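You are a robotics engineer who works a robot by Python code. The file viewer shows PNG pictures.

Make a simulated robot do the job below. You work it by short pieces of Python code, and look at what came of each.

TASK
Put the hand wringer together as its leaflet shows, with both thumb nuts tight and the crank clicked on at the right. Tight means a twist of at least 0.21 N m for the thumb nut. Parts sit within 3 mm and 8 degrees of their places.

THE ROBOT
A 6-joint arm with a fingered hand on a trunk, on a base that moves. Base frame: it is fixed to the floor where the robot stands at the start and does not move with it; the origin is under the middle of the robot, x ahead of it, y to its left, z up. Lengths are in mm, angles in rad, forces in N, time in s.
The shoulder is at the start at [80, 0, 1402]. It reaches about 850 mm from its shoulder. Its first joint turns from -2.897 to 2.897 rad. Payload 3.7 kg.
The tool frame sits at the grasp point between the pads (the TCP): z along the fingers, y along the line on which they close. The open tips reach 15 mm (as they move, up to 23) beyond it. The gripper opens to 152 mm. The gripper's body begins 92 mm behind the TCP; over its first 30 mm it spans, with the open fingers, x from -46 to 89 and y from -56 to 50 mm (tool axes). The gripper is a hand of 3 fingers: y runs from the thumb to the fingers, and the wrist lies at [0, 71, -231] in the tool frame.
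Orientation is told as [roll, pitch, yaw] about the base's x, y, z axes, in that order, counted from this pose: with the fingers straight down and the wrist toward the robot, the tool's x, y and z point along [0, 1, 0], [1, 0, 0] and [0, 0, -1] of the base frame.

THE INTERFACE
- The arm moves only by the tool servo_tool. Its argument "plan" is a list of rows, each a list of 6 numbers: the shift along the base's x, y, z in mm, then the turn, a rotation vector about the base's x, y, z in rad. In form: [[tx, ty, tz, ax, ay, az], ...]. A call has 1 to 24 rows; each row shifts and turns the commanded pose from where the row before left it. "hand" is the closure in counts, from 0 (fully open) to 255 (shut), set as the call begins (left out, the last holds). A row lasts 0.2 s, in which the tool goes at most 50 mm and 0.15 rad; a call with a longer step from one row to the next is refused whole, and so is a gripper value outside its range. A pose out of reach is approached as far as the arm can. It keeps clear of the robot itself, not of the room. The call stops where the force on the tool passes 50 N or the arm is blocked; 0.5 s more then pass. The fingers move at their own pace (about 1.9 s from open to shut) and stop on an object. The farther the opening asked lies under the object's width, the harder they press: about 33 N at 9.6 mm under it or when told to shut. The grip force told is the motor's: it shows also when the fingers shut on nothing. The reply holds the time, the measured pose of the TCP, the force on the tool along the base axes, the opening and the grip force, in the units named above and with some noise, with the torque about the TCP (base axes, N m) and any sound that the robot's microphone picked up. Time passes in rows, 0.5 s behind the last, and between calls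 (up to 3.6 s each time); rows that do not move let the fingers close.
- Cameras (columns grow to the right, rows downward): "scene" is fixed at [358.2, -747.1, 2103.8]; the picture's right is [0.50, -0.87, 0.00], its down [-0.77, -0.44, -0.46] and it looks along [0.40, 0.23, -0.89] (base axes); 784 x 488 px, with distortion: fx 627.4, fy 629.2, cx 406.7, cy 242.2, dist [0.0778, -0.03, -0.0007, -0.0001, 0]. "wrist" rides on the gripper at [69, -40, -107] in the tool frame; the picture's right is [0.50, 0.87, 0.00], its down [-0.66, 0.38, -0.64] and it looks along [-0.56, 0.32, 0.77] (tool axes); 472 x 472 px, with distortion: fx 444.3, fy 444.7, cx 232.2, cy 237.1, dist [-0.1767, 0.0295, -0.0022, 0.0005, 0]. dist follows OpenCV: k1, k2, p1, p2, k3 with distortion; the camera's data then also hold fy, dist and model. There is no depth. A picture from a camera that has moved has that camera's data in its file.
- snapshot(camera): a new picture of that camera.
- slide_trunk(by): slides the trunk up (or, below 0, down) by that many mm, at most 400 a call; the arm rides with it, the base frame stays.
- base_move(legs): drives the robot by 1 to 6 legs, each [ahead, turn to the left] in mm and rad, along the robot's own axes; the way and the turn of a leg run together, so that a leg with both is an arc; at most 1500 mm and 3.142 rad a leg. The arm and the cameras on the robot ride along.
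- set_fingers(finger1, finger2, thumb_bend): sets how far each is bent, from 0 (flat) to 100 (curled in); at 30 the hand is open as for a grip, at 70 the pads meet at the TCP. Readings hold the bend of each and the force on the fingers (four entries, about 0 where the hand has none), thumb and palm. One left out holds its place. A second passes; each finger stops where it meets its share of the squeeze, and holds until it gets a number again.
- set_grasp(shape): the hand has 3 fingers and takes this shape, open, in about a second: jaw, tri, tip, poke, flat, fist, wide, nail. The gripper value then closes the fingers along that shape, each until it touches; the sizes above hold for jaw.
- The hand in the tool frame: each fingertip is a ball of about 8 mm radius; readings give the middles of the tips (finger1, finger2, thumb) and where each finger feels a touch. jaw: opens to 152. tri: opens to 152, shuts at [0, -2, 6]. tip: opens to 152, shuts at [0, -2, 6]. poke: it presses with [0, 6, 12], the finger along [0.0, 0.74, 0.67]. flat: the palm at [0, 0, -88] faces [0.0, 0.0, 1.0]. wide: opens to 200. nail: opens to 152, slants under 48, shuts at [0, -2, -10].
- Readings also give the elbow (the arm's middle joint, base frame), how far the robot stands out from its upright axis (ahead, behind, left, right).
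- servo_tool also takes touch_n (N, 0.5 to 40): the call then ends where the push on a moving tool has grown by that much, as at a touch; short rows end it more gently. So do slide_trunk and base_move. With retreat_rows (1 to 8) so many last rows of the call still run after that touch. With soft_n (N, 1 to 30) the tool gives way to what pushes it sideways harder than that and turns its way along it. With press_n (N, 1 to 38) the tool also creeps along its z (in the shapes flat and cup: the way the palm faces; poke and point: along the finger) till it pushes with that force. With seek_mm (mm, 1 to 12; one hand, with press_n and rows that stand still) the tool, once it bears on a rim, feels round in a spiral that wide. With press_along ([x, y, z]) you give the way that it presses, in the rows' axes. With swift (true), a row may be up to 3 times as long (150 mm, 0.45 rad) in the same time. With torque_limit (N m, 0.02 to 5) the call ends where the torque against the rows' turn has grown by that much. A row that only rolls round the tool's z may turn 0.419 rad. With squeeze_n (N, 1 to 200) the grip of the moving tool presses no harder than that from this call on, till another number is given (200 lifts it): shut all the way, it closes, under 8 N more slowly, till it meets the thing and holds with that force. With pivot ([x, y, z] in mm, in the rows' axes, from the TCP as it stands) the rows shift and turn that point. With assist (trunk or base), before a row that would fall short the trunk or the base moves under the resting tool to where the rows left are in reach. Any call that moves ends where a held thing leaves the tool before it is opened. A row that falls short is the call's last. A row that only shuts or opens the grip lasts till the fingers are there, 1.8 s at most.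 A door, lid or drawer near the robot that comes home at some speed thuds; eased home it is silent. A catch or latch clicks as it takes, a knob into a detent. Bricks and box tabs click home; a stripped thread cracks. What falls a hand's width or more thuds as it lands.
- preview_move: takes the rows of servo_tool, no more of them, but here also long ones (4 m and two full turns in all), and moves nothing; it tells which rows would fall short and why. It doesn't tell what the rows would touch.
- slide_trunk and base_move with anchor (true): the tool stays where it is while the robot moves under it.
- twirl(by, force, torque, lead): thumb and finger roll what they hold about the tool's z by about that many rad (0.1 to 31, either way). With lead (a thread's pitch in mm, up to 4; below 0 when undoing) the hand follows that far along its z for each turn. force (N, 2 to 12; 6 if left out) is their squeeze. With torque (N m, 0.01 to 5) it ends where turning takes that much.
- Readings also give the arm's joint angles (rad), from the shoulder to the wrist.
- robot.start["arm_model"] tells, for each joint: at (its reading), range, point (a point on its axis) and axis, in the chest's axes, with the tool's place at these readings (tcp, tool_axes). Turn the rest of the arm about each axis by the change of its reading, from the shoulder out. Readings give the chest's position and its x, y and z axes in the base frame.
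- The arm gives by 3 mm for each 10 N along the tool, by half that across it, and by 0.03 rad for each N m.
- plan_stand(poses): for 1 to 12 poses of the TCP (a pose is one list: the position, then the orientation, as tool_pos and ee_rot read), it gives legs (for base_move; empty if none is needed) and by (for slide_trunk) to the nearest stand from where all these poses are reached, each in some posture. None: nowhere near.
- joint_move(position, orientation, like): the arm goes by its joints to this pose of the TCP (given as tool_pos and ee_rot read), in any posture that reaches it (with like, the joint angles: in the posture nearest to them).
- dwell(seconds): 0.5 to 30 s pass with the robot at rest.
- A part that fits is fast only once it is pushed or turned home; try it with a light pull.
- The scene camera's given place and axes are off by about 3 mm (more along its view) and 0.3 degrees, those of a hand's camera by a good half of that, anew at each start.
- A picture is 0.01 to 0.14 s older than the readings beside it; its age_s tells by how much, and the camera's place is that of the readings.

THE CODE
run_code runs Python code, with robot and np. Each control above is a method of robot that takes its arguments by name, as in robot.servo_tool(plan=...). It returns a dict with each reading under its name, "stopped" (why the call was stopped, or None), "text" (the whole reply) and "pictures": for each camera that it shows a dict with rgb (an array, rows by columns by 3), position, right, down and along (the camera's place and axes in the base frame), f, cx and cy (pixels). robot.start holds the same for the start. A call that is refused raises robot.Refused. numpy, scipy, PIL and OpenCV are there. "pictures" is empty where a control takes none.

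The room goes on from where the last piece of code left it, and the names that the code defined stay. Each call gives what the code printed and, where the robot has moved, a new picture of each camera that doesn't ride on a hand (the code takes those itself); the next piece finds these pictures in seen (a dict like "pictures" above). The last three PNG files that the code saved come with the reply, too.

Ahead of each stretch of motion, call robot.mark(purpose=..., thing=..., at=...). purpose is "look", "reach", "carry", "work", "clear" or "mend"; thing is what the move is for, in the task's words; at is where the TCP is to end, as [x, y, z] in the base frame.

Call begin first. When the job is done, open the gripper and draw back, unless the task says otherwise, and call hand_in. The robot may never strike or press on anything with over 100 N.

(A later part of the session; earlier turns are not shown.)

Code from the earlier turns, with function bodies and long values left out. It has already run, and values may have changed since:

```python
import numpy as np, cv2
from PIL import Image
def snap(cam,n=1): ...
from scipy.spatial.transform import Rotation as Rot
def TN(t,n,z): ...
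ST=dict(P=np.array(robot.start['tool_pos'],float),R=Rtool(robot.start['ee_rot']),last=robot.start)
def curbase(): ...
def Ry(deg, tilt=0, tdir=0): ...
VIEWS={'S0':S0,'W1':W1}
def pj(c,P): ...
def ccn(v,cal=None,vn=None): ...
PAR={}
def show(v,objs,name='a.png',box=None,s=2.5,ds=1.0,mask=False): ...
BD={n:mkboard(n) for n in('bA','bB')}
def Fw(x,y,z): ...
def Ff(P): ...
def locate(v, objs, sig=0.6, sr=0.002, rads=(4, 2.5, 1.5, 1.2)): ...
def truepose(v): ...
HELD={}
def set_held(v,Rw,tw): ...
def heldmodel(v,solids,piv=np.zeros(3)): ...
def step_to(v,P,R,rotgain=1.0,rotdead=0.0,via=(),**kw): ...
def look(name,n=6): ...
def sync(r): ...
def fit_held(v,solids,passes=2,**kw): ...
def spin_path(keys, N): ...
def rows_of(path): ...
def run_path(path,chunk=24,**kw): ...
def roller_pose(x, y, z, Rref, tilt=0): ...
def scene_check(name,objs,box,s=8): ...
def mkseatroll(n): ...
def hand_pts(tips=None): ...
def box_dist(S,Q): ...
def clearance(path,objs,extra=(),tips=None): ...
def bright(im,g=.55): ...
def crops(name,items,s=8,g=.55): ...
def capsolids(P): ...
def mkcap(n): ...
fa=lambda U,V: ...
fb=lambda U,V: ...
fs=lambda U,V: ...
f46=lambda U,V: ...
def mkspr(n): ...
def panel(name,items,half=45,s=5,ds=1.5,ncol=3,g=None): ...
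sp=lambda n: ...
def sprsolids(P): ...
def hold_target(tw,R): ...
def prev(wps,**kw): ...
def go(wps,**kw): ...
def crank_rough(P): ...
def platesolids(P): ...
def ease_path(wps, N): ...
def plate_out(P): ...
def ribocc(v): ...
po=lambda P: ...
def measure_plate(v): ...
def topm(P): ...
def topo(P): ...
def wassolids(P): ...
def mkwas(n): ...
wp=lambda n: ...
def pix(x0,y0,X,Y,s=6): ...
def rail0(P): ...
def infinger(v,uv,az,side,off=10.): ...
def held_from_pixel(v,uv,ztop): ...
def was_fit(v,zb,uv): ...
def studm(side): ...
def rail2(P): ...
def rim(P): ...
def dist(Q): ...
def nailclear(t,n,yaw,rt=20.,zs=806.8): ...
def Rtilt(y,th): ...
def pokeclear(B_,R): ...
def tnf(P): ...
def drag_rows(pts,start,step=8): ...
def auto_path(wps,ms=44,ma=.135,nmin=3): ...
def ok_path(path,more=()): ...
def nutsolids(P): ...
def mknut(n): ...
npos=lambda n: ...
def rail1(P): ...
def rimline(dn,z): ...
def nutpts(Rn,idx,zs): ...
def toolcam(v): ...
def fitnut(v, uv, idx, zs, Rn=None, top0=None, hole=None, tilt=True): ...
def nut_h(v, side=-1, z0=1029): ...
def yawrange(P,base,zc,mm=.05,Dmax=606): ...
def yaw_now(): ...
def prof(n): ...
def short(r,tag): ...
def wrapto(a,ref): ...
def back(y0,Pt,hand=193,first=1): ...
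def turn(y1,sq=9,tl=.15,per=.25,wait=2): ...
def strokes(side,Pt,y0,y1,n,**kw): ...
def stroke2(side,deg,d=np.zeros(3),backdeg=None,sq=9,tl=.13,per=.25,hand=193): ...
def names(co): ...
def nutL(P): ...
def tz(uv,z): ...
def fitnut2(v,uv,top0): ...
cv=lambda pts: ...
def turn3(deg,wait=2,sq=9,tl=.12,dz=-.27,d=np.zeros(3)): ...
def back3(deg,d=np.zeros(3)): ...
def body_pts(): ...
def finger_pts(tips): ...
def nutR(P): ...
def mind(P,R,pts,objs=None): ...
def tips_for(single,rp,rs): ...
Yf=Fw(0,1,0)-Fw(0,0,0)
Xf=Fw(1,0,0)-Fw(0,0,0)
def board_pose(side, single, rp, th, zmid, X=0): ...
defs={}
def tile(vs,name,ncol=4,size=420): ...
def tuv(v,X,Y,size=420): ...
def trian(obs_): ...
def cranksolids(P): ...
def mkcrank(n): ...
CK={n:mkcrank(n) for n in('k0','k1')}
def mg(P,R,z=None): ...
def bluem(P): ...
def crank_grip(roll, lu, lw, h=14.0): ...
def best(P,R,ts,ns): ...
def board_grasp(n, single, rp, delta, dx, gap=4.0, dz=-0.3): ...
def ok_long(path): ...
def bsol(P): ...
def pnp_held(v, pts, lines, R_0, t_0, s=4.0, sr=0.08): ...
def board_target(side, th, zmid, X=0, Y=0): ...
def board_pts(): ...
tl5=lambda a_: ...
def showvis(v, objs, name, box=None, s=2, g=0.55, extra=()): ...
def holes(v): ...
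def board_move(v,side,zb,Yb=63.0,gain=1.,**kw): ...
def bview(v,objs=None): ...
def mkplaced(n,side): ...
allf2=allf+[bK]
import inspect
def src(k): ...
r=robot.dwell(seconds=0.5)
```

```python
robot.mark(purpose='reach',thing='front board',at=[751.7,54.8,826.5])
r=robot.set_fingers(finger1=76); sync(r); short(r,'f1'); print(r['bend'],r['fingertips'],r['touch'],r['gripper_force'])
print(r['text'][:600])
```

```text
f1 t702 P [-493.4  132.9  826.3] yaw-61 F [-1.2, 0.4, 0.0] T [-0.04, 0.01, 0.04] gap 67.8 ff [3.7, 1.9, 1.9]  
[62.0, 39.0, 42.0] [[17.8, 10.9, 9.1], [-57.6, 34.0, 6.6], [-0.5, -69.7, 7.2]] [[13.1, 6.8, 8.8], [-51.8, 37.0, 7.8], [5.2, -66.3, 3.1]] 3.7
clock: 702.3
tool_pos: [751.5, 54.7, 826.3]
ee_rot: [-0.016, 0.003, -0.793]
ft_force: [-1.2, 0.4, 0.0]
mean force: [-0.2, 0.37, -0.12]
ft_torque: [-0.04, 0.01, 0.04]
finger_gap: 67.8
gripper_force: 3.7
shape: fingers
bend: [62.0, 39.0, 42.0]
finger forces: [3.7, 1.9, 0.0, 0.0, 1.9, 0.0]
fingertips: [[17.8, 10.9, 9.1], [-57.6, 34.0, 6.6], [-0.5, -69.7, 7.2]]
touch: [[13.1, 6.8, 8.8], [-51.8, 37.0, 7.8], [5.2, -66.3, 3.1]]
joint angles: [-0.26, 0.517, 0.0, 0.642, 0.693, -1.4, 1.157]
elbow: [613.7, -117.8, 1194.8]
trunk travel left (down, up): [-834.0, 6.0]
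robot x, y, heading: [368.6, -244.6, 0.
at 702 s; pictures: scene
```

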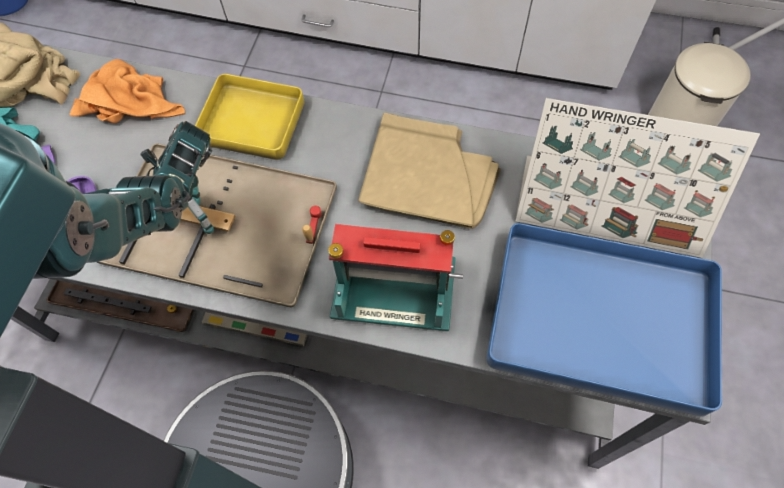

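```python
r=robot.set_fingers(finger1=88); sync(r); short(r,'f1'); print(r['bend'],r['fingertips'],r['touch'],r['gripper_force'])
look('W183')
P0=ST['P'].copy(); Rk=ST['R'].copy()
robot.mark(purpose='carry',thing='front board',at=(P0+[0,0,18]).round().tolist())
path=auto_path([(P0+[0,0,18],Rk)],ms=8,nmin=3)
r=run_path(path); short(r,'lift'); print(r['bend'],r['fingertips'],r['touch'],r['gripper_force'])
look('W184')
Image.fromarray(np.hstack([cv2.resize(bright(VIEWS[v]['rgb']),None,fx=1.5,fy=1.5,interpolation=cv2.INTER_CUBIC) for v in('W183','W184')])).save('a.png')
```

```text
f1 t703 P [-493.4  133.   826.3] yaw-61 F [-0.1, 0.0, 0.0] T [0.0, -0.05, -0.03] gap 70.0 ff [3.8, 1.8, 2.0]  
[63.0, 38.0, 42.0] [[18.0, 9.7, 8.6], [-59.7, 34.2, 7.1], [-0.4, -73.3, 6.8]] [[11.8, 6.2, 9.2], [-52.8, 37.0, 6.6], [5.7, -69.0, 3.2]] 4.3
  row 24 err [ 1.9  0.6 -0.8] F [-0.4, -0.8, -0.9] fingers [3.9, 1.9, 0.0, 0.0, 2.0, 0.0] [[11.5, 6.7, 8.9], [-53.0, 36.8, 7.0], [6.2, -68.1, 3.8]]
lift t704 P [-493.2  135.   843.5] yaw-61 F [-0.4, -0.8, -0.9] T [-0.01, -0.02, -0.06] gap 69.3 ff [3.9, 1.9, 2.0]  
[63.0, 39.0, 42.0] [[18.0, 9.7, 8.6], [-59.7, 34.2, 7.1], [0.2, -72.1, 7.8]] [[11.5, 6.7, 8.9], [-53.0, 36.8, 7.0], [6.2, -68.1, 3.8]] 4.0
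at 704 s; pictures: scene, a.png
```

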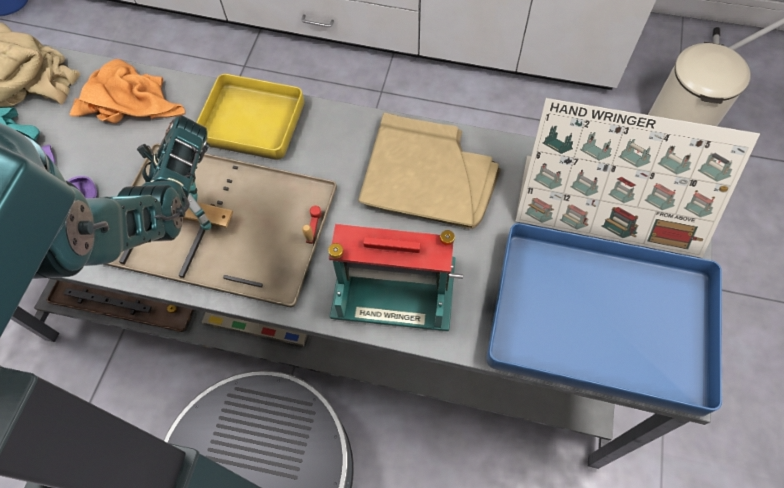

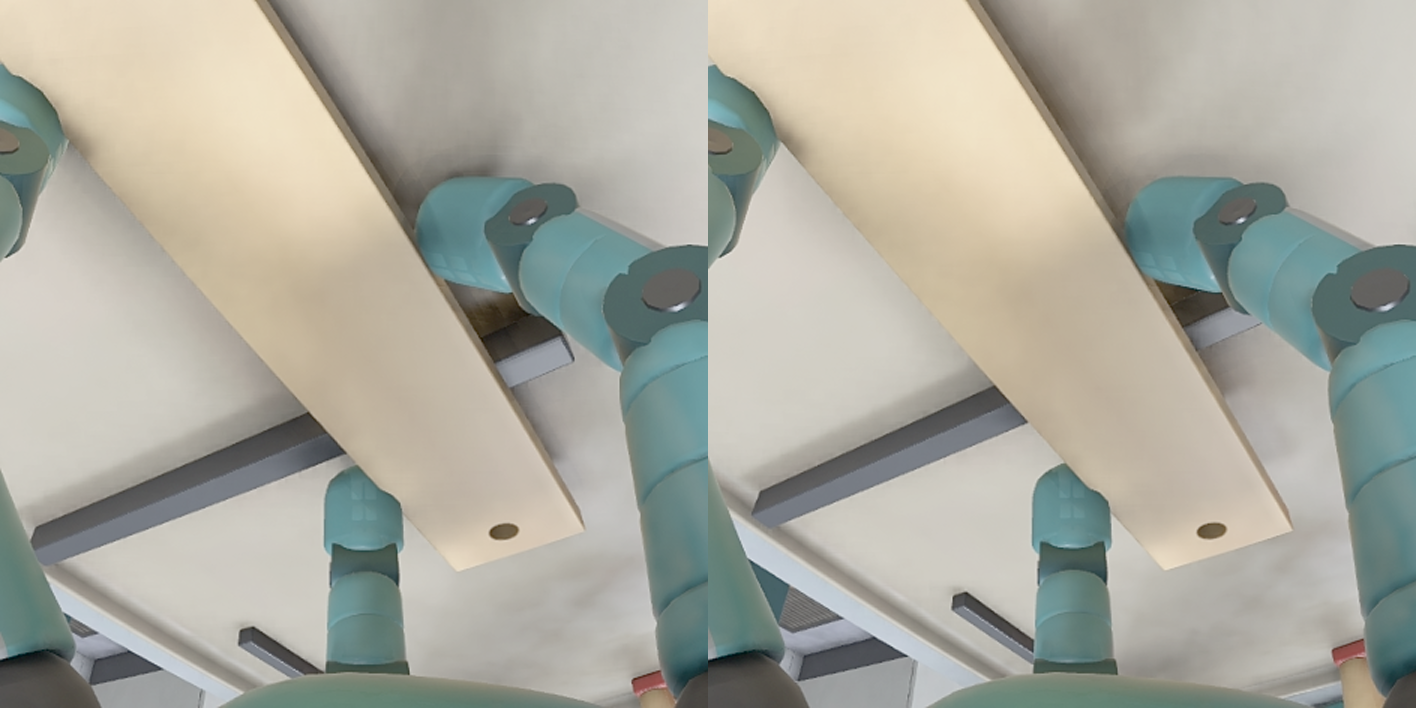

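```python
S_,Rw,tw=BD['bA'](PAR); set_held('W183',Rw,tw); print(HELD['t'].round(1),HELD['R'].T.round(3))
print({k:round(PAR[k],2) for k in ['ol','ow','ot','ohx','ohr']})
v='W184'; Pt,Rt=truepose(v); c=ccn(v)
for Q in [(PAR['ol'],PAR['ow'],0),(PAR['ol'],-PAR['ow'],0),(PAR['ohx'],0,0),(-PAR['ol'],PAR['ow'],0)]:
    print(Q,pj(c,(Pt+Rt@(HELD['t']+HELD['R']@np.array(Q)))[None]).round(1))
im=bright(VIEWS[v]['rgb'])
Image.fromarray(cv2.resize(im[310:400,280:410],None,fx=8,fy=8,interpolation=cv2.INTER_CUBIC)).save('a.png')
PAR.update({'h%d'%i:0 for i in range(6)}); showvis(v,[heldmodel(v,bsol)],'b.png',s=2)
```

```text
[  5.4 -14.3  -0.2] [[-0.505  0.863  0.004]
 [ 0.863  0.505 -0.016]
 [-0.016 -0.005 -1.   ]]
{'ol': np.float64(118.31), 'ow': np.float64(20.98), 'ot': np.float64(7.38), 'ohx': np.float64(105.22), 'ohr': 4.2}
(np.float64(118.30790544557728), np.float64(20.98040912009485), 0) [[394.3 351.6]]
(np.float64(118.30790544557728), np.float64(-20.98040912009485), 0) [[306.  378.7]]
(np.float64(105.21711718935472), 0, 0) [[339.2 351.5]]
(np.float64(-118.30790544557728), np.float64(20.98040912009485), 0) [[-999. -999.]]
at 704 s; pictures: a.png, b.png
```

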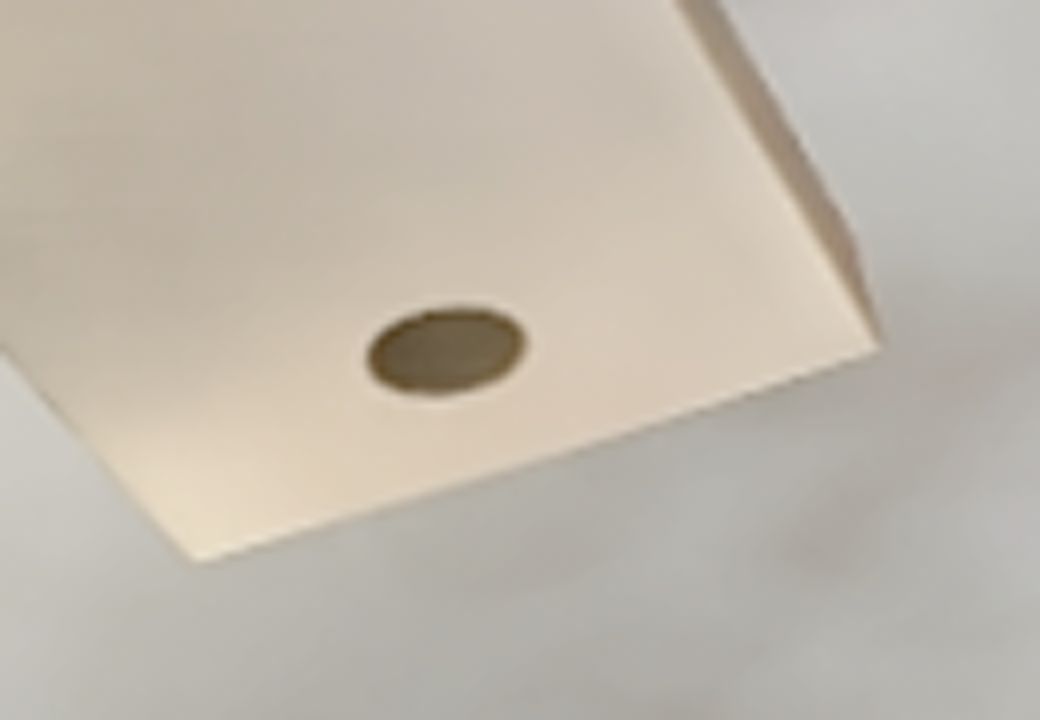

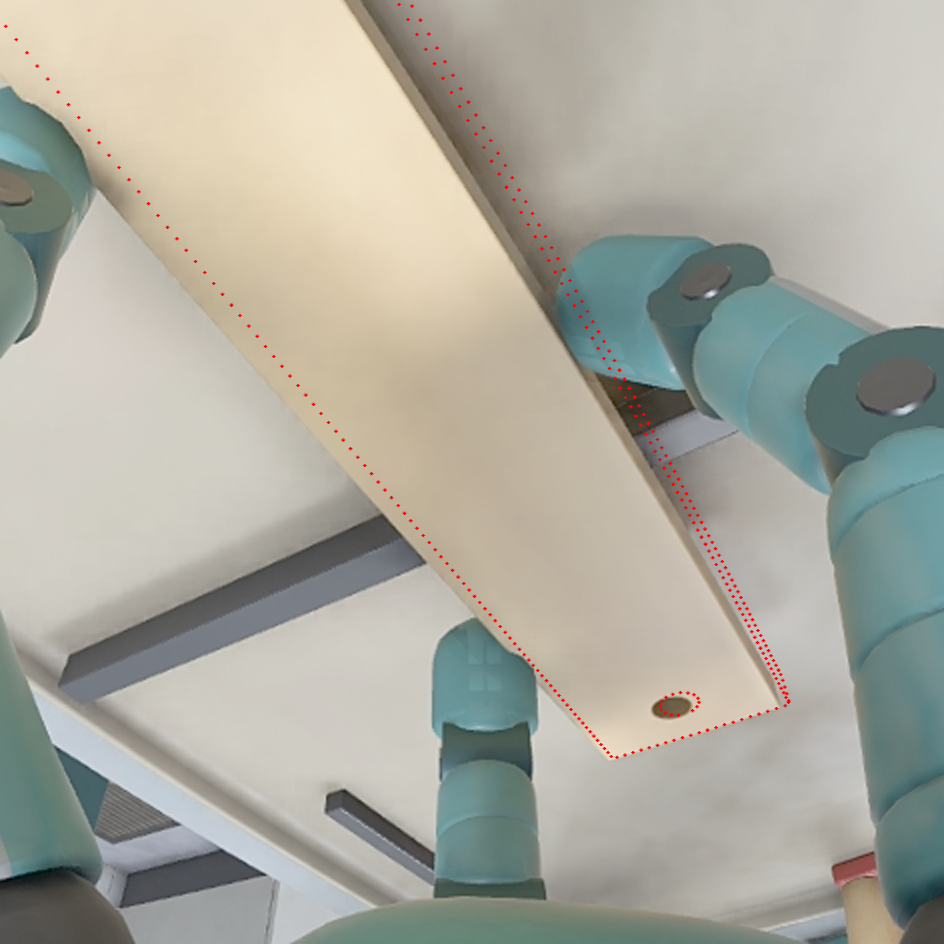

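```python
ol,ow,ot=PAR['ol'],PAR['ow'],PAR['ot']
pts_=[((ol,ow,0),(389.9,353.1)),((ol,-ow,0),(304.1,380.4)),((PAR['ohx'],0,0),(335.4,353.3)),((ol,ow,-ot),(386.2,338.6))]
Le=((-ol,-ow,0),(ol,-ow,0)); Re=((-ol,ow,0),(ol,ow,0)); Rb2=((-ol,ow,-ot),(ol,ow,-ot))
lines_=[(Le,(49.5,94.5)),(Le,(209.5,279.5)),(Le,(193,260.5)),(Re,(173,0)),(Rb2,(180.5,0))]
pnp_held('W184',pts_,lines_,HELD['R'].copy(),HELD['t'].copy())
m=fit_held('W184',bsol,n=4,s=.8,sr=.015,rads=(2.5,1.5,1.2))
showvis('W184',[m],'b.png',s=2)
tips=np.array(ST['last']['fingertips']); print(((tips-HELD['t'])@HELD['R']).round(1))
```

```text
pnp cost 9.8 t [  0.89 -15.21   0.76] axes [[-0.488, 0.873, 0.001], [0.873, 0.488, -0.006], [-0.006, -0.002, -1.0]]
rigidfit W184 pts 418 scores [349, 349, 349, 209] dx [ 0.03 -0.84 -0.17] [ 0.6 -1.3 -0. ]
rigidfit W184 pts 422 scores [353, 353, 166, 104] dx [ 0.03 -0.14 -0.02] [ 0.1 -0.  -0. ]
held t [  0.25 -14.47   0.8 ] axes [[-0.489, 0.872, 0.007], [0.872, 0.489, -0.032], [-0.031, -0.01, -0.999]]
[[ 12.5  27.   -8.6]
 [ 71.8 -28.7  -4.9]
 [-50.2 -28.4  -6.4]]
at 704 s; pictures: b.png
```

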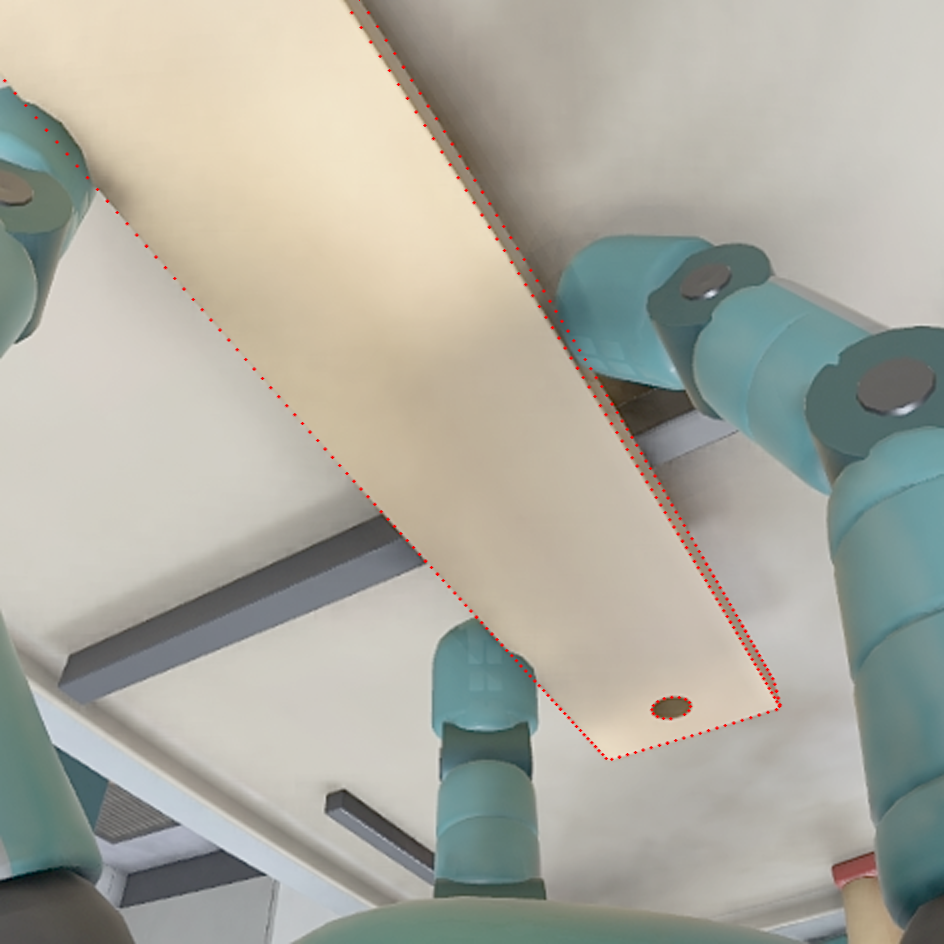

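```python
b,zc=curbase(); tips=np.array(ST['last']['fingertips'])
ob=allf2
for th in (8,10,12,13,15,17,20):
    P,R=board_target(-1,th,897.5)
    print(th,Ff(P).round(1),mg(P,R),'body',mind(P,R,body_pts(),ob),'fing',mind(P,R,finger_pts(tips),ob))
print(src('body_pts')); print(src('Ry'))
print(tnf(ST['P']),yaw_now())
```

```text
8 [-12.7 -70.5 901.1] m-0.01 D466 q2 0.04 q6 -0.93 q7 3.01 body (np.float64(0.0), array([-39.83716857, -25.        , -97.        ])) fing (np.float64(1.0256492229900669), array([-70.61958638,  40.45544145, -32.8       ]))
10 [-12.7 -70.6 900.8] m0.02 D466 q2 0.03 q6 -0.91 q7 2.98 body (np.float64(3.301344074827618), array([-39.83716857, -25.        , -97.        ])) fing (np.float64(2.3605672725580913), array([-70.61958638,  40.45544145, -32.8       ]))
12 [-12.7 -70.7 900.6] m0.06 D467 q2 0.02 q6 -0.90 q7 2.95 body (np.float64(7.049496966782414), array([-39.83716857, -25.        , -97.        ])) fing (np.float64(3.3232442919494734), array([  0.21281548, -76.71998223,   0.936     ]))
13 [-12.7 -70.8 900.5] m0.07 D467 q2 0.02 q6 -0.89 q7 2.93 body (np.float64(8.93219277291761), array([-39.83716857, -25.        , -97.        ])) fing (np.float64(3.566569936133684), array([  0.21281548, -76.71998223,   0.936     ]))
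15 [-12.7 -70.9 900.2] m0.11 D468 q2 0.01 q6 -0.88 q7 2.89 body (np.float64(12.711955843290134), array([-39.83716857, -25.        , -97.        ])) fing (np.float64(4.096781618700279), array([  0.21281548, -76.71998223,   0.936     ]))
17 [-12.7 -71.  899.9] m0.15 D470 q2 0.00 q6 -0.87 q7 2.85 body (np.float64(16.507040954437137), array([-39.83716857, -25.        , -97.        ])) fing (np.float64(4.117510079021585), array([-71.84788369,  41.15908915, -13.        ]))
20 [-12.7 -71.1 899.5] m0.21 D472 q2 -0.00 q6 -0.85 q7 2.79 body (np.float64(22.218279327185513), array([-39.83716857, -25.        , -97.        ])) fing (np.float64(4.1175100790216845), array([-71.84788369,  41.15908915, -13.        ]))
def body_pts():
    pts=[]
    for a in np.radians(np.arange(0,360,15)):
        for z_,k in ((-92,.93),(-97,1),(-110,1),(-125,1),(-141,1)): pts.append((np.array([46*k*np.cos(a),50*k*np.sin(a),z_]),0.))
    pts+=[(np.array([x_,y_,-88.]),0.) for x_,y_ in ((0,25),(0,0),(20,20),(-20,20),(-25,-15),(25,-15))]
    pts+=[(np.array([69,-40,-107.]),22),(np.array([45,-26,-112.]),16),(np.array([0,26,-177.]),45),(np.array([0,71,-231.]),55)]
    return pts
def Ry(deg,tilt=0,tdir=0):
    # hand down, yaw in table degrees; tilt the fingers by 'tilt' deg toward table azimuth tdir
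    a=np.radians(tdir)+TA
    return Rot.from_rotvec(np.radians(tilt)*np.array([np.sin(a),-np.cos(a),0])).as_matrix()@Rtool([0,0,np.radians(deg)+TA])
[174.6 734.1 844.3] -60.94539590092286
at 704 s; pictures: none, as the robot has not moved
```

```python
Ph,Rh=board_target(-1,14,917,Y=-8)
print(Ff(Ph).round(1),tnf(Ph).round(1))
def Rlean(yaw,th): return Rot.from_rotvec(np.radians(th)*Xf).as_matrix()@Ry(yaw)
print(np.degrees(Rot.from_matrix(Rh@Rlean(-234.2,14).T).as_rotvec()).round(1))
wps=[(TN(190,725,890),Ry(-68)),(TN(300,660,985),Ry(-118)),(TN(470,610,1062),Rlean(-178,6)),(Fw(-50,-118,1055),Rlean(-217,17)),(Fw(-14,-112,985),Rlean(-231,17)),(Fw(-12.7,-92,942),Rot.from_rotvec(np.radians(1.5)*Xf).as_matrix()@Rh),(Ph,Rh)]
path=auto_path(wps,ms=42,ma=.13); print(len(path))
ob=allf2+[CK['k1']]
for P,R in path:
    print(tnf(P).round(0),mg(P,R),'| board %.0f body %.0f fing %.0f'%(mind(P,R,board_pts(),ob)[0],mind(P,R,body_pts(),ob)[0],mind(P,R,finger_pts(tips),ob)[0]))
print(ok_long(path))
```

```text
[-12.7 -78.8 919.8] [673.3 570.7 919.8]
[ 0.5  0.2 -0.7]
34
[176. 733. 851.] m0.48 D576 q2 0.44 q6 -1.52 q7 1.26 | board 170 body 243 fing 200
[181. 730. 867.] m0.42 D560 q2 0.39 q6 -1.59 q7 1.33 | board 166 body 245 fing 198
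[189. 726. 888.] m0.35 D537 q2 0.33 q6 -1.65 q7 1.43 | board 158 body 247 fing 198
[201. 718. 906.] m0.31 D513 q2 0.27 q6 -1.69 q7 1.53 | board 151 body 246 fing 198
[213. 710. 922.] m0.29 D490 q2 0.22 q6 -1.71 q7 1.64 | board 147 body 245 fing 201
[227. 700. 935.] m0.29 D466 q2 0.16 q6 -1.72 q7 1.75 | board 149 body 243 fing 203
[241. 690. 947.] m0.30 D444 q2 0.11 q6 -1.71 q7 1.85 | board 155 body 242 fing 207
[256. 681. 958.] m0.31 D422 q2 0.06 q6 -1.70 q7 1.95 | board 165 body 238 fing 197
[271. 672. 968.] m0.32 D402 q2 0.01 q6 -1.69 q7 2.04 | board 177 body 230 fing 187
[287. 665. 978.] m0.33 D384 q2 -0.03 q6 -1.68 q7 2.12 | board 185 body 225 fing 179
[304. 659. 987.] m0.33 D368 q2 -0.05 q6 -1.67 q7 2.19 | board 186 body 219 fing 173
[321. 654. 998.] m0.34 D352 q2 -0.08 q6 -1.67 q7 2.26 | board 184 body 207 fing 170
[ 338.  649. 1009.] m0.34 D336 q2 -0.10 q6 -1.67 q7 2.32 | board 181 body 195 fing 165
[ 355.  644. 1020.] m0.28 D322 q2 -0.12 q6 -1.67 q7 2.38 | board 178 body 184 fing 151
[ 373.  639. 1031.] m0.23 D309 q2 -0.13 q6 -1.67 q7 2.44 | board 173 body 174 fing 137
[ 391.  634. 1041.] m0.18 D298 q2 -0.13 q6 -1.68 q7 2.49 | board 153 body 166 fing 122
[ 410.  628. 1049.] m0.15 D288 q2 -0.14 q6 -1.68 q7 2.54 | board 130 body 157 fing 110
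[ 429.  623. 1056.] m0.12 D282 q2 -0.14 q6 -1.68 q7 2.58 | board 107 body 147 fing 97
[ 448.  617. 1060.] m0.11 D278 q2 -0.14 q6 -1.67 q7 2.61 | board 84 body 137 fing 84
[ 469.  610. 1062.] m0.11 D277 q2 -0.13 q6 -1.66 q7 2.64 | board 65 body 130 fing 70
[ 491.  602. 1062.] m0.12 D280 q2 -0.13 q6 -1.64 q7 2.64 | board 51 body 125 fing 54
[ 516.  590. 1062.] m0.14 D285 q2 -0.13 q6 -1.63 q7 2.64 | board 34 body 123 fing 40
[ 542.  577. 1061.] m0.17 D293 q2 -0.11 q6 -1.62 q7 2.63 | board 32 body 127 fing 37
[ 569.  563. 1060.] m0.20 D302 q2 -0.09 q6 -1.62 q7 2.63 | board 35 body 133 fing 33
[ 594.  550. 1059.] m0.25 D313 q2 -0.06 q6 -1.61 q7 2.64 | board 39 body 135 fing 36
[ 616.  538. 1058.] m0.29 D325 q2 -0.03 q6 -1.58 q7 2.66 | board 48 body 141 fing 46
[ 634.  530. 1056.] m0.31 D334 q2 -0.01 q6 -1.55 q7 2.69 | board 57 body 148 fing 51
[ 649.  527. 1049.] m0.27 D346 q2 0.00 q6 -1.50 q7 2.73 | board 56 body 148 fing 49
[ 664.  529. 1024.] m0.24 D370 q2 0.00 q6 -1.39 q7 2.76 | board 39 body 132 fing 33
[674. 536. 992.] m0.21 D396 q2 -0.00 q6 -1.26 q7 2.79 | board 37 body 105 fing 24
[676. 547. 963.] m0.16 D417 q2 -0.01 q6 -1.14 q7 2.85 | board 33 body 74 fing 18
[674. 559. 940.] m0.11 D435 q2 -0.01 q6 -1.04 q7 2.89 | board 24 body 48 fing 11
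[674. 567. 926.] m0.09 D447 q2 0.00 q6 -0.99 q7 2.91 | board 16 body 31 fing 6
[673. 571. 920.] m0.09 D451 q2 0.00 q6 -0.96 q7 2.92 | board 12 body 24 fing 4
True
at 704 s; pictures: scene
```

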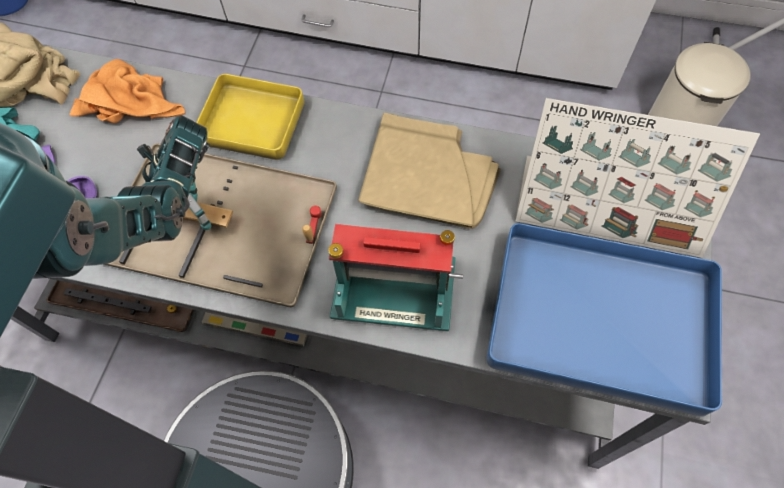

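```python
Ph2,Rh2=board_target(-1,15,930,Y=-18)
wps=wps[:5]+[(Ph2,Rh2)]
path=auto_path(wps,ms=42,ma=.13); print(len(path))
print([ (round(mind(P,R,board_pts(),ob)[0]),round(mind(P,R,body_pts(),ob)[0]),round(mind(P,R,finger_pts(tips),ob)[0])) for P,R in path[-6:]])
assert ok_long(path)
robot.mark(purpose='carry',thing='front board',at=Ph2.round().tolist())
r=run_path(path); short(r,'hover'); print(r['joint angles'],r['bend'])
m=bview('W185',allf2)
showvis('W185',allf2+[m],'b.png',s=2)
```

```text
33
[(49, 142, 42), (36, 121, 28), (36, 91, 21), (31, 65, 18), (25, 48, 12), (22, 41, 9)]
  row 24 err [-1.4  0.8  0.7] F [-0.6, 0.4, -0.5] fingers [3.7, 1.9, 0.1, 0.0, 1.7, 0.0] [[11.5, 7.3, 9.3], [-53.1, 37.2, 6.9], [5.3, -67.8, 3.7]]
  row 48 err [ 0.   1.1 -0.9] F [0.0, 0.5, -1.8] fingers [3.7, 1.9, 0.0, 0.0, 1.8, 0.0] [[11.9, 7.3, 8.7], [-53.1, 36.7, 6.5], [5.6, -67.8, 4.5]]
hover t712 P [-14.8 -89.2 931.8] yaw127 F [0.0, 0.5, -1.8] T [0.02, -0.01, -0.02] gap 69.2 ff [3.7, 1.9, 1.8]  
[1.213, -0.016, 0.0, 1.775, 0.412, -1.009, 2.89] [63.0, 39.0, 43.0]
locate W185 383 0.23 [ 0.6641  0.3825  0.2338 -0.0014  0.0009  0.0004]
hole bottoms [array([-106.37,  -79.55,  924.91]), array([104.02, -79.59, 925.96])]
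kin [-13.8 -88.4 931.8] vis [-14.  -88.1 931.7]
at 712 s; pictures: scene, b.png
```

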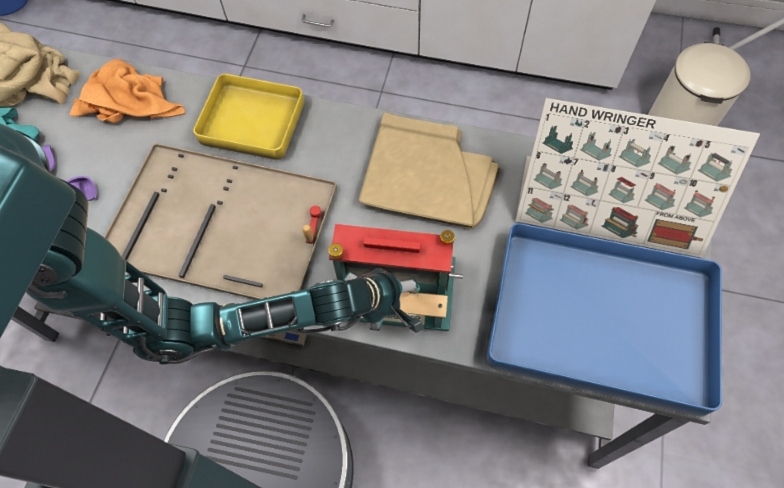

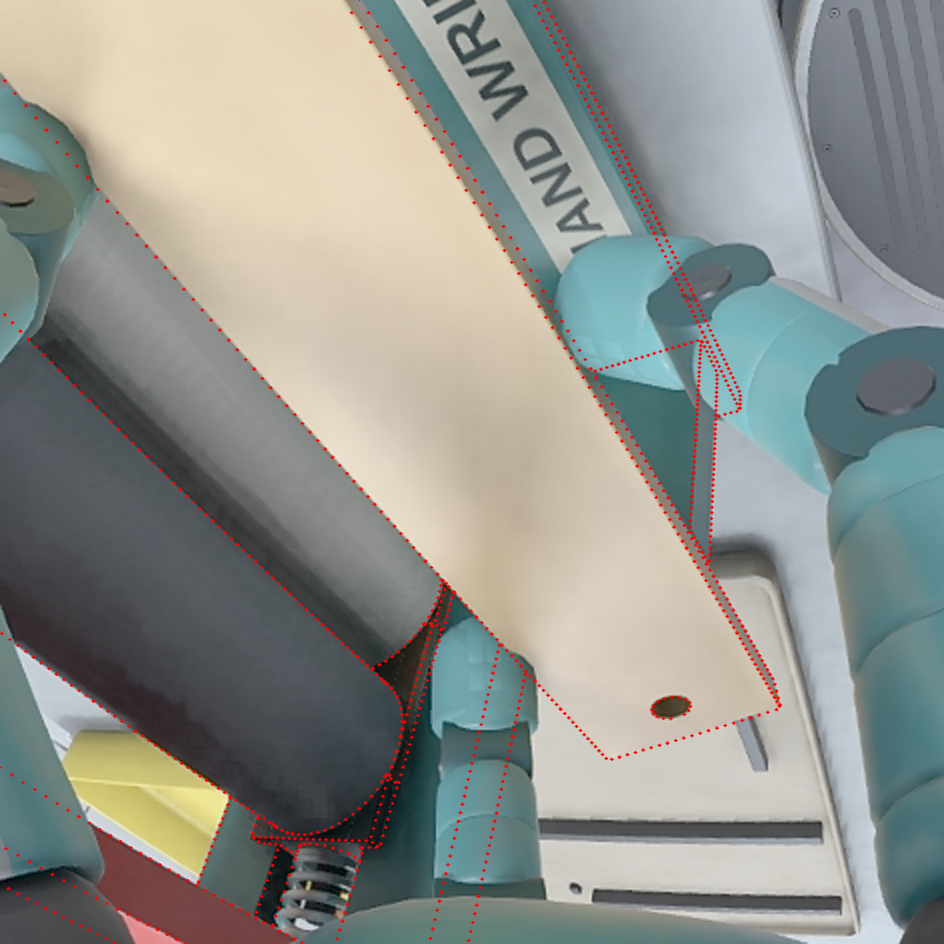

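```python
Pt,Rt=truepose('W185'); Rb=Rt@HELD['R']; print('board normal in frame',[round(float(np.degrees(np.arcsin(Rb[:,2]@a))),1) for a in (Xf,Yf)],'hand',[round(float(np.degrees(np.arcsin(-Rt[:,2]@a))),1) for a in (Xf,Yf)])
def btarget(v,side,zb,Yb,dth=0,X=0):
    Pt,Rt=truepose(v); bx=Rt@HELD['R'][:,0]; bx*=np.sign(bx@Xf); R=Rot.from_rotvec(np.radians(dth)*Xf).as_matrix()@Rot.from_rotvec(np.cross(bx,Xf)).as_matrix()@Rt
    c0=HELD['t']+HELD['R']@[0,0,-7.4]; return Fw(X,side*Yb,zb)-R@c0,R
for dth in (0,-2,-3):
  for zb,Yb in ((915,70),(908,65),(904.5,63),(899,63),(893,63.2)):
    P,R=btarget('W185',-1,zb,Yb,dth)
    print(dth,zb,Yb,mg(P,R),'| board %.1f body %.1f fing %.1f'%(mind(P,R,board_pts(),ob)[0],mind(P,R,body_pts(),ob)[0],mind(P,R,finger_pts(tips),ob)[0]))
```

```text
board normal in frame [-0.3, -12.8] hand [0.1, -14.7]
0 915 70 m0.09 D451 q2 0.00 q6 -0.97 q7 2.91 | board 11.5 body 25.5 fing 4.4
0 908 65 m0.09 D457 q2 0.01 q6 -0.93 q7 2.91 | board 6.5 body 17.8 fing 4.1
0 904.5 63 m0.09 D460 q2 0.01 q6 -0.92 q7 2.92 | board 4.5 body 14.9 fing 3.3
0 899 63 m0.10 D464 q2 0.01 q6 -0.90 q7 2.91 | board 4.5 body 13.1 fing 4.1
0 893 63.2 m0.11 D469 q2 0.01 q6 -0.88 q7 2.89 | board 0.0 body 12.9 fing 4.1
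-2 915 70 m0.06 D450 q2 0.01 q6 -0.98 q7 2.94 | board 11.4 body 22.2 fing 4.2
-2 908 65 m0.05 D456 q2 0.01 q6 -0.95 q7 2.95 | board 6.4 body 14.3 fing 3.5
-2 904.5 63 m0.05 D459 q2 0.02 q6 -0.93 q7 2.95 | board 4.4 body 11.2 fing 2.6
-2 899 63 m0.06 D463 q2 0.02 q6 -0.91 q7 2.94 | board 4.4 body 9.2 fing 3.4
-2 893 63.2 m0.07 D468 q2 0.02 q6 -0.89 q7 2.93 | board 0.0 body 9.0 fing 4.1
-3 915 70 m0.05 D449 q2 0.01 q6 -0.99 q7 2.96 | board 11.3 body 20.6 fing 4.2
-3 908 65 m0.04 D456 q2 0.02 q6 -0.96 q7 2.96 | board 6.3 body 12.5 fing 3.2
-3 904.5 63 m0.04 D459 q2 0.02 q6 -0.94 q7 2.97 | board 4.3 body 9.3 fing 2.0
-3 899 63 m0.04 D463 q2 0.02 q6 -0.92 q7 2.96 | board 4.3 body 7.3 fing 2.9
-3 893 63.2 m0.05 D467 q2 0.02 q6 -0.90 q7 2.95 | board 0.4 body 7.0 fing 3.8
at 712 s; pictures: none, as the robot has not moved
```

```python
P1,R1=btarget('W185',-1,912,68.5,-.5); P2,R2=btarget('W185',-1,905,63.3,-1)
robot.mark(purpose='carry',thing='front board',at=P2.round().tolist())
r=step_to('W185',P2,R2,via=[(P1,R1)],step=6,touch_n=4,extra=1); short(r,'over pins')
m=bview('W186',allf2)
showvis('W186',allf2+[m],'b.png',s=2)
```

```text
stopped: None | clock=714.0 tool_pos=[752.3, -467.2, 912.8] ee_rot=[-0.224, 0.109, 2.474] ft_force=[0.6, -0.1, -0.8] ft_torque=[0.02, 0.04, -0.03] finger_gap=69.2 gripper_force=3.5 bend=[63.0, 39.0, 43.0] finger forces=[3.7, 2.0, 0.0, 0.0, 1.7, 0.1] fingertips=[[18.0, 9.7, 8.6], [-59.7, 34.2, 7.1], [0.2, -72.1, 7.8]] joint angles=[1.157, 0.007, 0.0, 1.679, 0.379, -0.932, 2.922]
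    touch : [[11.7, 7.3, 9.0], [-53.2, 37.3, 6.7], [6.3, -67.9, 3.9]]
    joints allow a turn about the tool's z of : [0.0, -2.094]
    chest [369.7, -246.3, 1472.8] elbow [469.1, -251.5, 1133.1] base [368.6, -244.6, 0.305]
    meas-cmd [-1.   0.4  1.3] [ 0.01  -0.007 -0.001]
over pins t714 P [-13.6 -72.5 912.8] yaw127 F [0.6, -0.1, -0.8] T [0.02, 0.04, -0.03] gap 69.2 ff [3.7, 2.0, 1.7]  
locate W186 230 0.12 [ 0.5535  0.6389  0.0715 -0.0027  0.0005 -0.0003]
hole bottoms [array([-105.2 ,  -63.28,  906.32]), array([105.2 , -63.49, 905.75])]
kin [-12.6 -71.7 912.8] vis [-12.7 -71.8 912.5]
at 714 s; pictures: scene, b.png
```

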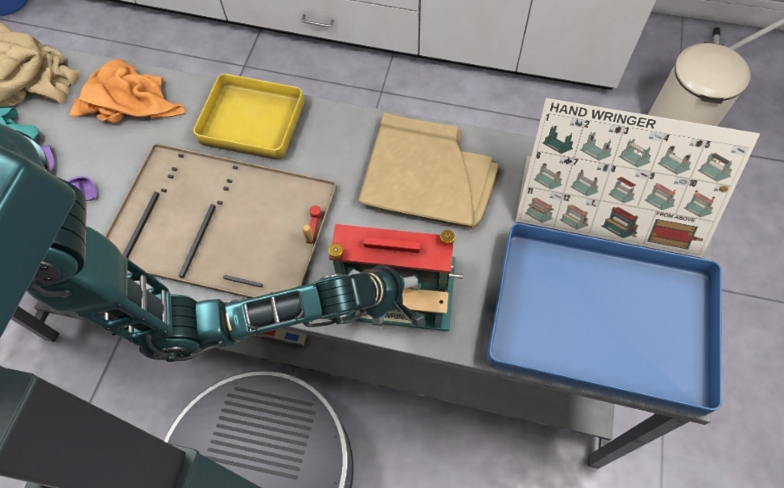

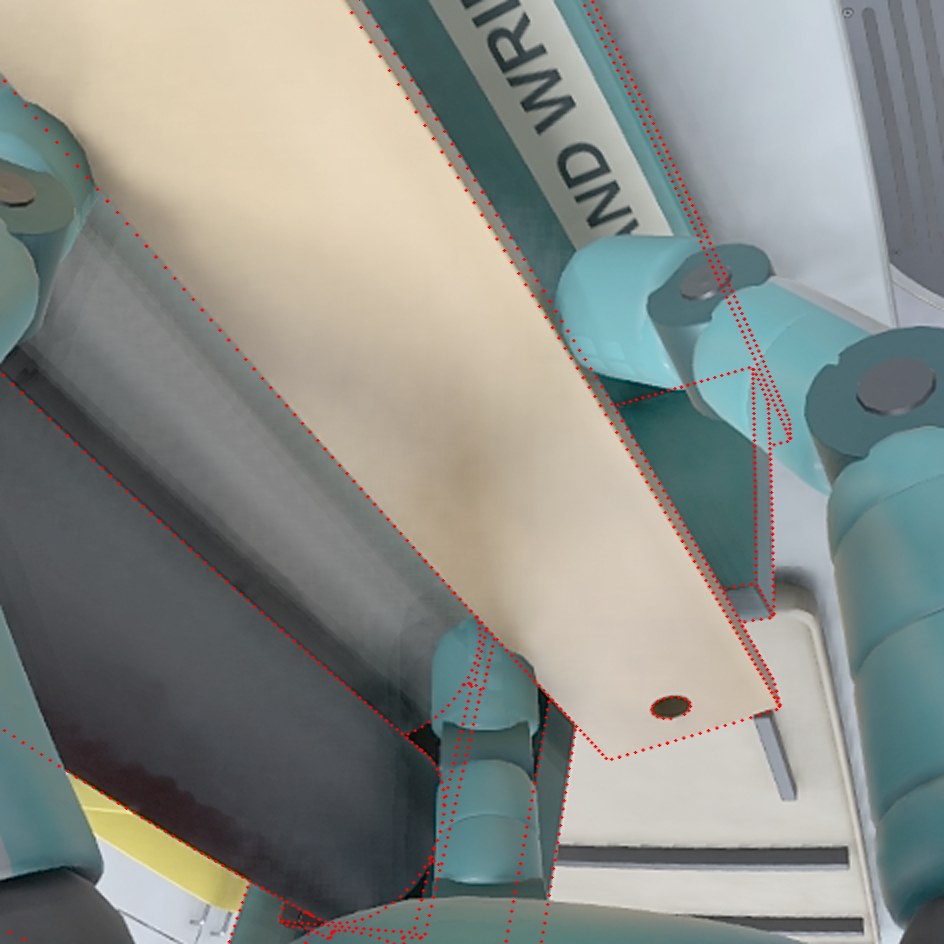

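```python
dd=[(0.2*Yf+[0,0,-2.])]+[(0.1*Yf+[0,0,-1.5])]*7
rows=[[*map(float,d),0,0,0] for d in dd]
robot.mark(purpose='carry',thing='front board',at=(ST['P']+np.sum(dd,0)).round().tolist())
r=robot.servo_tool(plan=rows+[[0]*6],touch_n=2.3); sync(r); short(r,'lower'); print(r['bend'],r.get('mean force'))
m=bview('W187',allf2)
showvis('W187',allf2+[m],'b.png',s=2)
```

```text
lower t715 P [-13.9 -72.9 909.5] yaw127 F [0.4, 0.3, -0.9] T [0.03, 0.05, -0.06] gap 68.9 ff [4.0, 1.9, 1.2] stopped in row 4: the force on the tool changed by as much as was asked; the commanded pose now lies on the row's line, as far along as the tool got 
[62.0, 39.0, 43.0] None
locate W187 217 0.11 [ 0.4223  0.2205  0.1461 -0.002  -0.0001 -0.0002]
hole bottoms [array([-105.4 ,  -62.49,  903.53]), array([104.99, -62.81, 902.73])]
kin [-12.9 -72.2 909.5] vis [-12.9 -71.1 909.6]
at 715 s; pictures: scene, b.png
```

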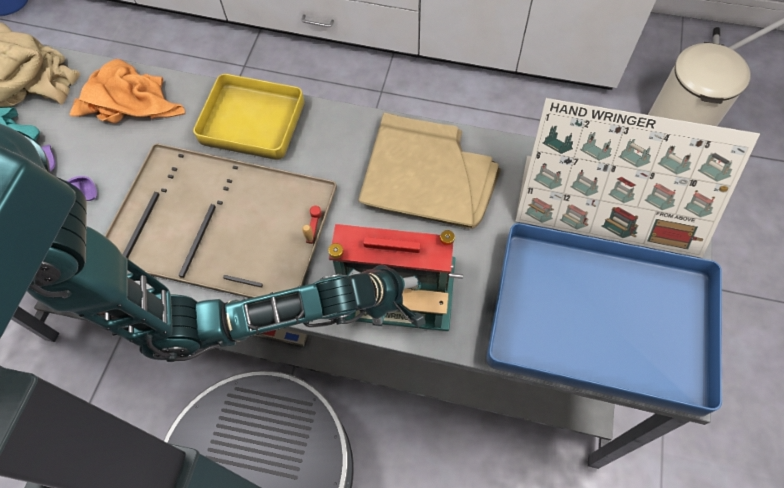

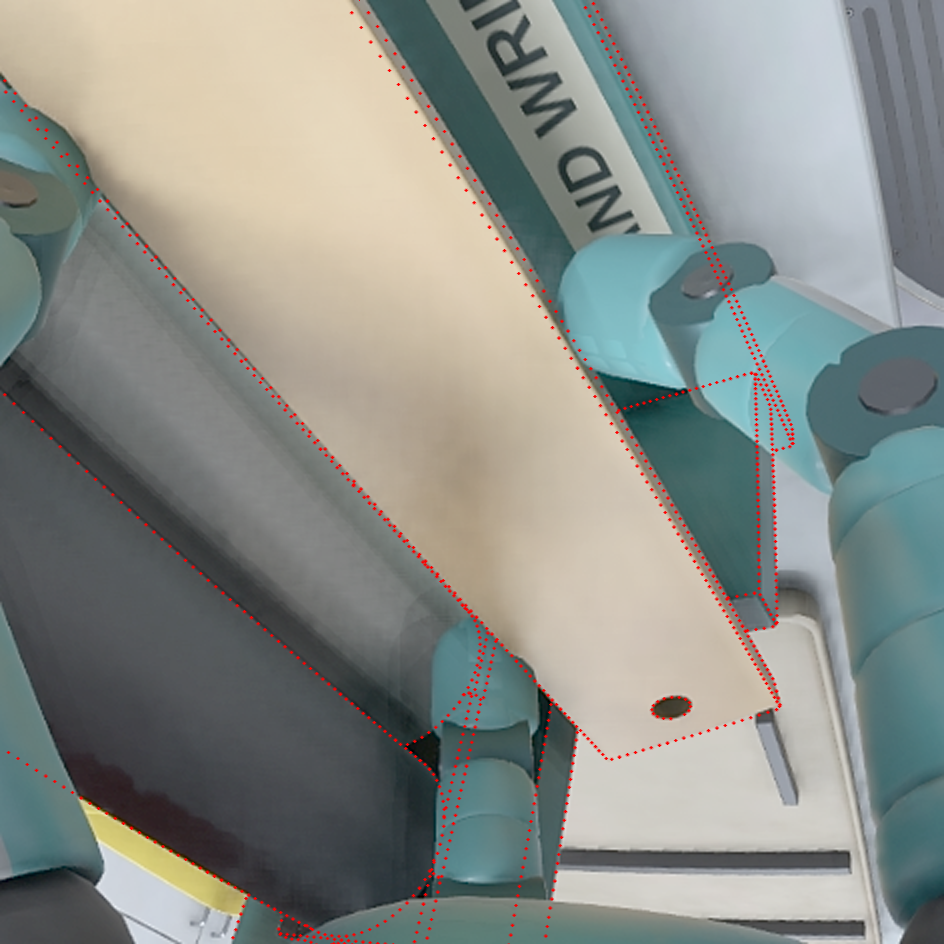

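```python
H0=dict(R=HELD['R'].copy(),t=HELD['t'].copy())
m=fit_held('W187',bsol,n=4,s=.8,sr=.015,rads=(2.5,1.5,1.2)); holes('W187')
print(ST['last']['touch'],ST['last']['fingertips'])
Pt,Rt=truepose('W187')
for tp in ST['last']['fingertips']: print(Ff(Pt+Rt@np.array(tp)).round(1))
r=robot.dwell(seconds=0.5); sync(r); F=np.array(r['mean force']); print('F frame',[round(float(F@a),2) for a in (Xf,Yf,[0,0,1])],r['ft_torque'],r['finger forces'])
p=snap('scene',6); 
ims=[showvis(v,[],None,box=(0,0,260,260),s=3) for v in ('W186','W187')]
Image.fromarray(np.hstack(ims)).save('a.png')
Image.fromarray(cv2.resize(p['rgb'][260:345,380:475],None,fx=9,fy=9,interpolation=cv2.INTER_CUBIC)).save('b.png')
```

```text
rigidfit W187 pts 423 scores [353, 353, 172, 168] dx [-0.07 -1.3   0.41] [ 0.3 -0.4 -0.1]
rigidfit W187 pts 416 scores [350, 350, 183, 135] dx [ 0.06 -0.28  0.1 ] [0.  0.1 0. ]
held t [  1.5  -15.44   0.27] axes [[-0.491, 0.871, 0.004], [0.871, 0.49, -0.025], [-0.024, -0.009, -1.0]]
hole bottoms [array([-103.96,  -63.02,  904.28]), array([106.43, -63.63, 902.72])]
[[12.3, 7.1, 8.7], [-52.7, 38.0, 6.5], [5.7, -68.1, 4.0]] [[18.0, 9.7, 8.6], [-58.3, 33.6, 6.8], [-0.7, -70.7, 6.9]]
[-12.7 -88.8 896.3]
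[-70.7 -36.  912. ]
[ 48.4 -35.3 910.8]
F frame [0.4, -1.3, -0.22] [0.03, 0.04, 0.0] [4.1, 1.7, 0.0, 0.1, 1.1, 0.0]
at 716 s; pictures: scene, a.png, b.png
```

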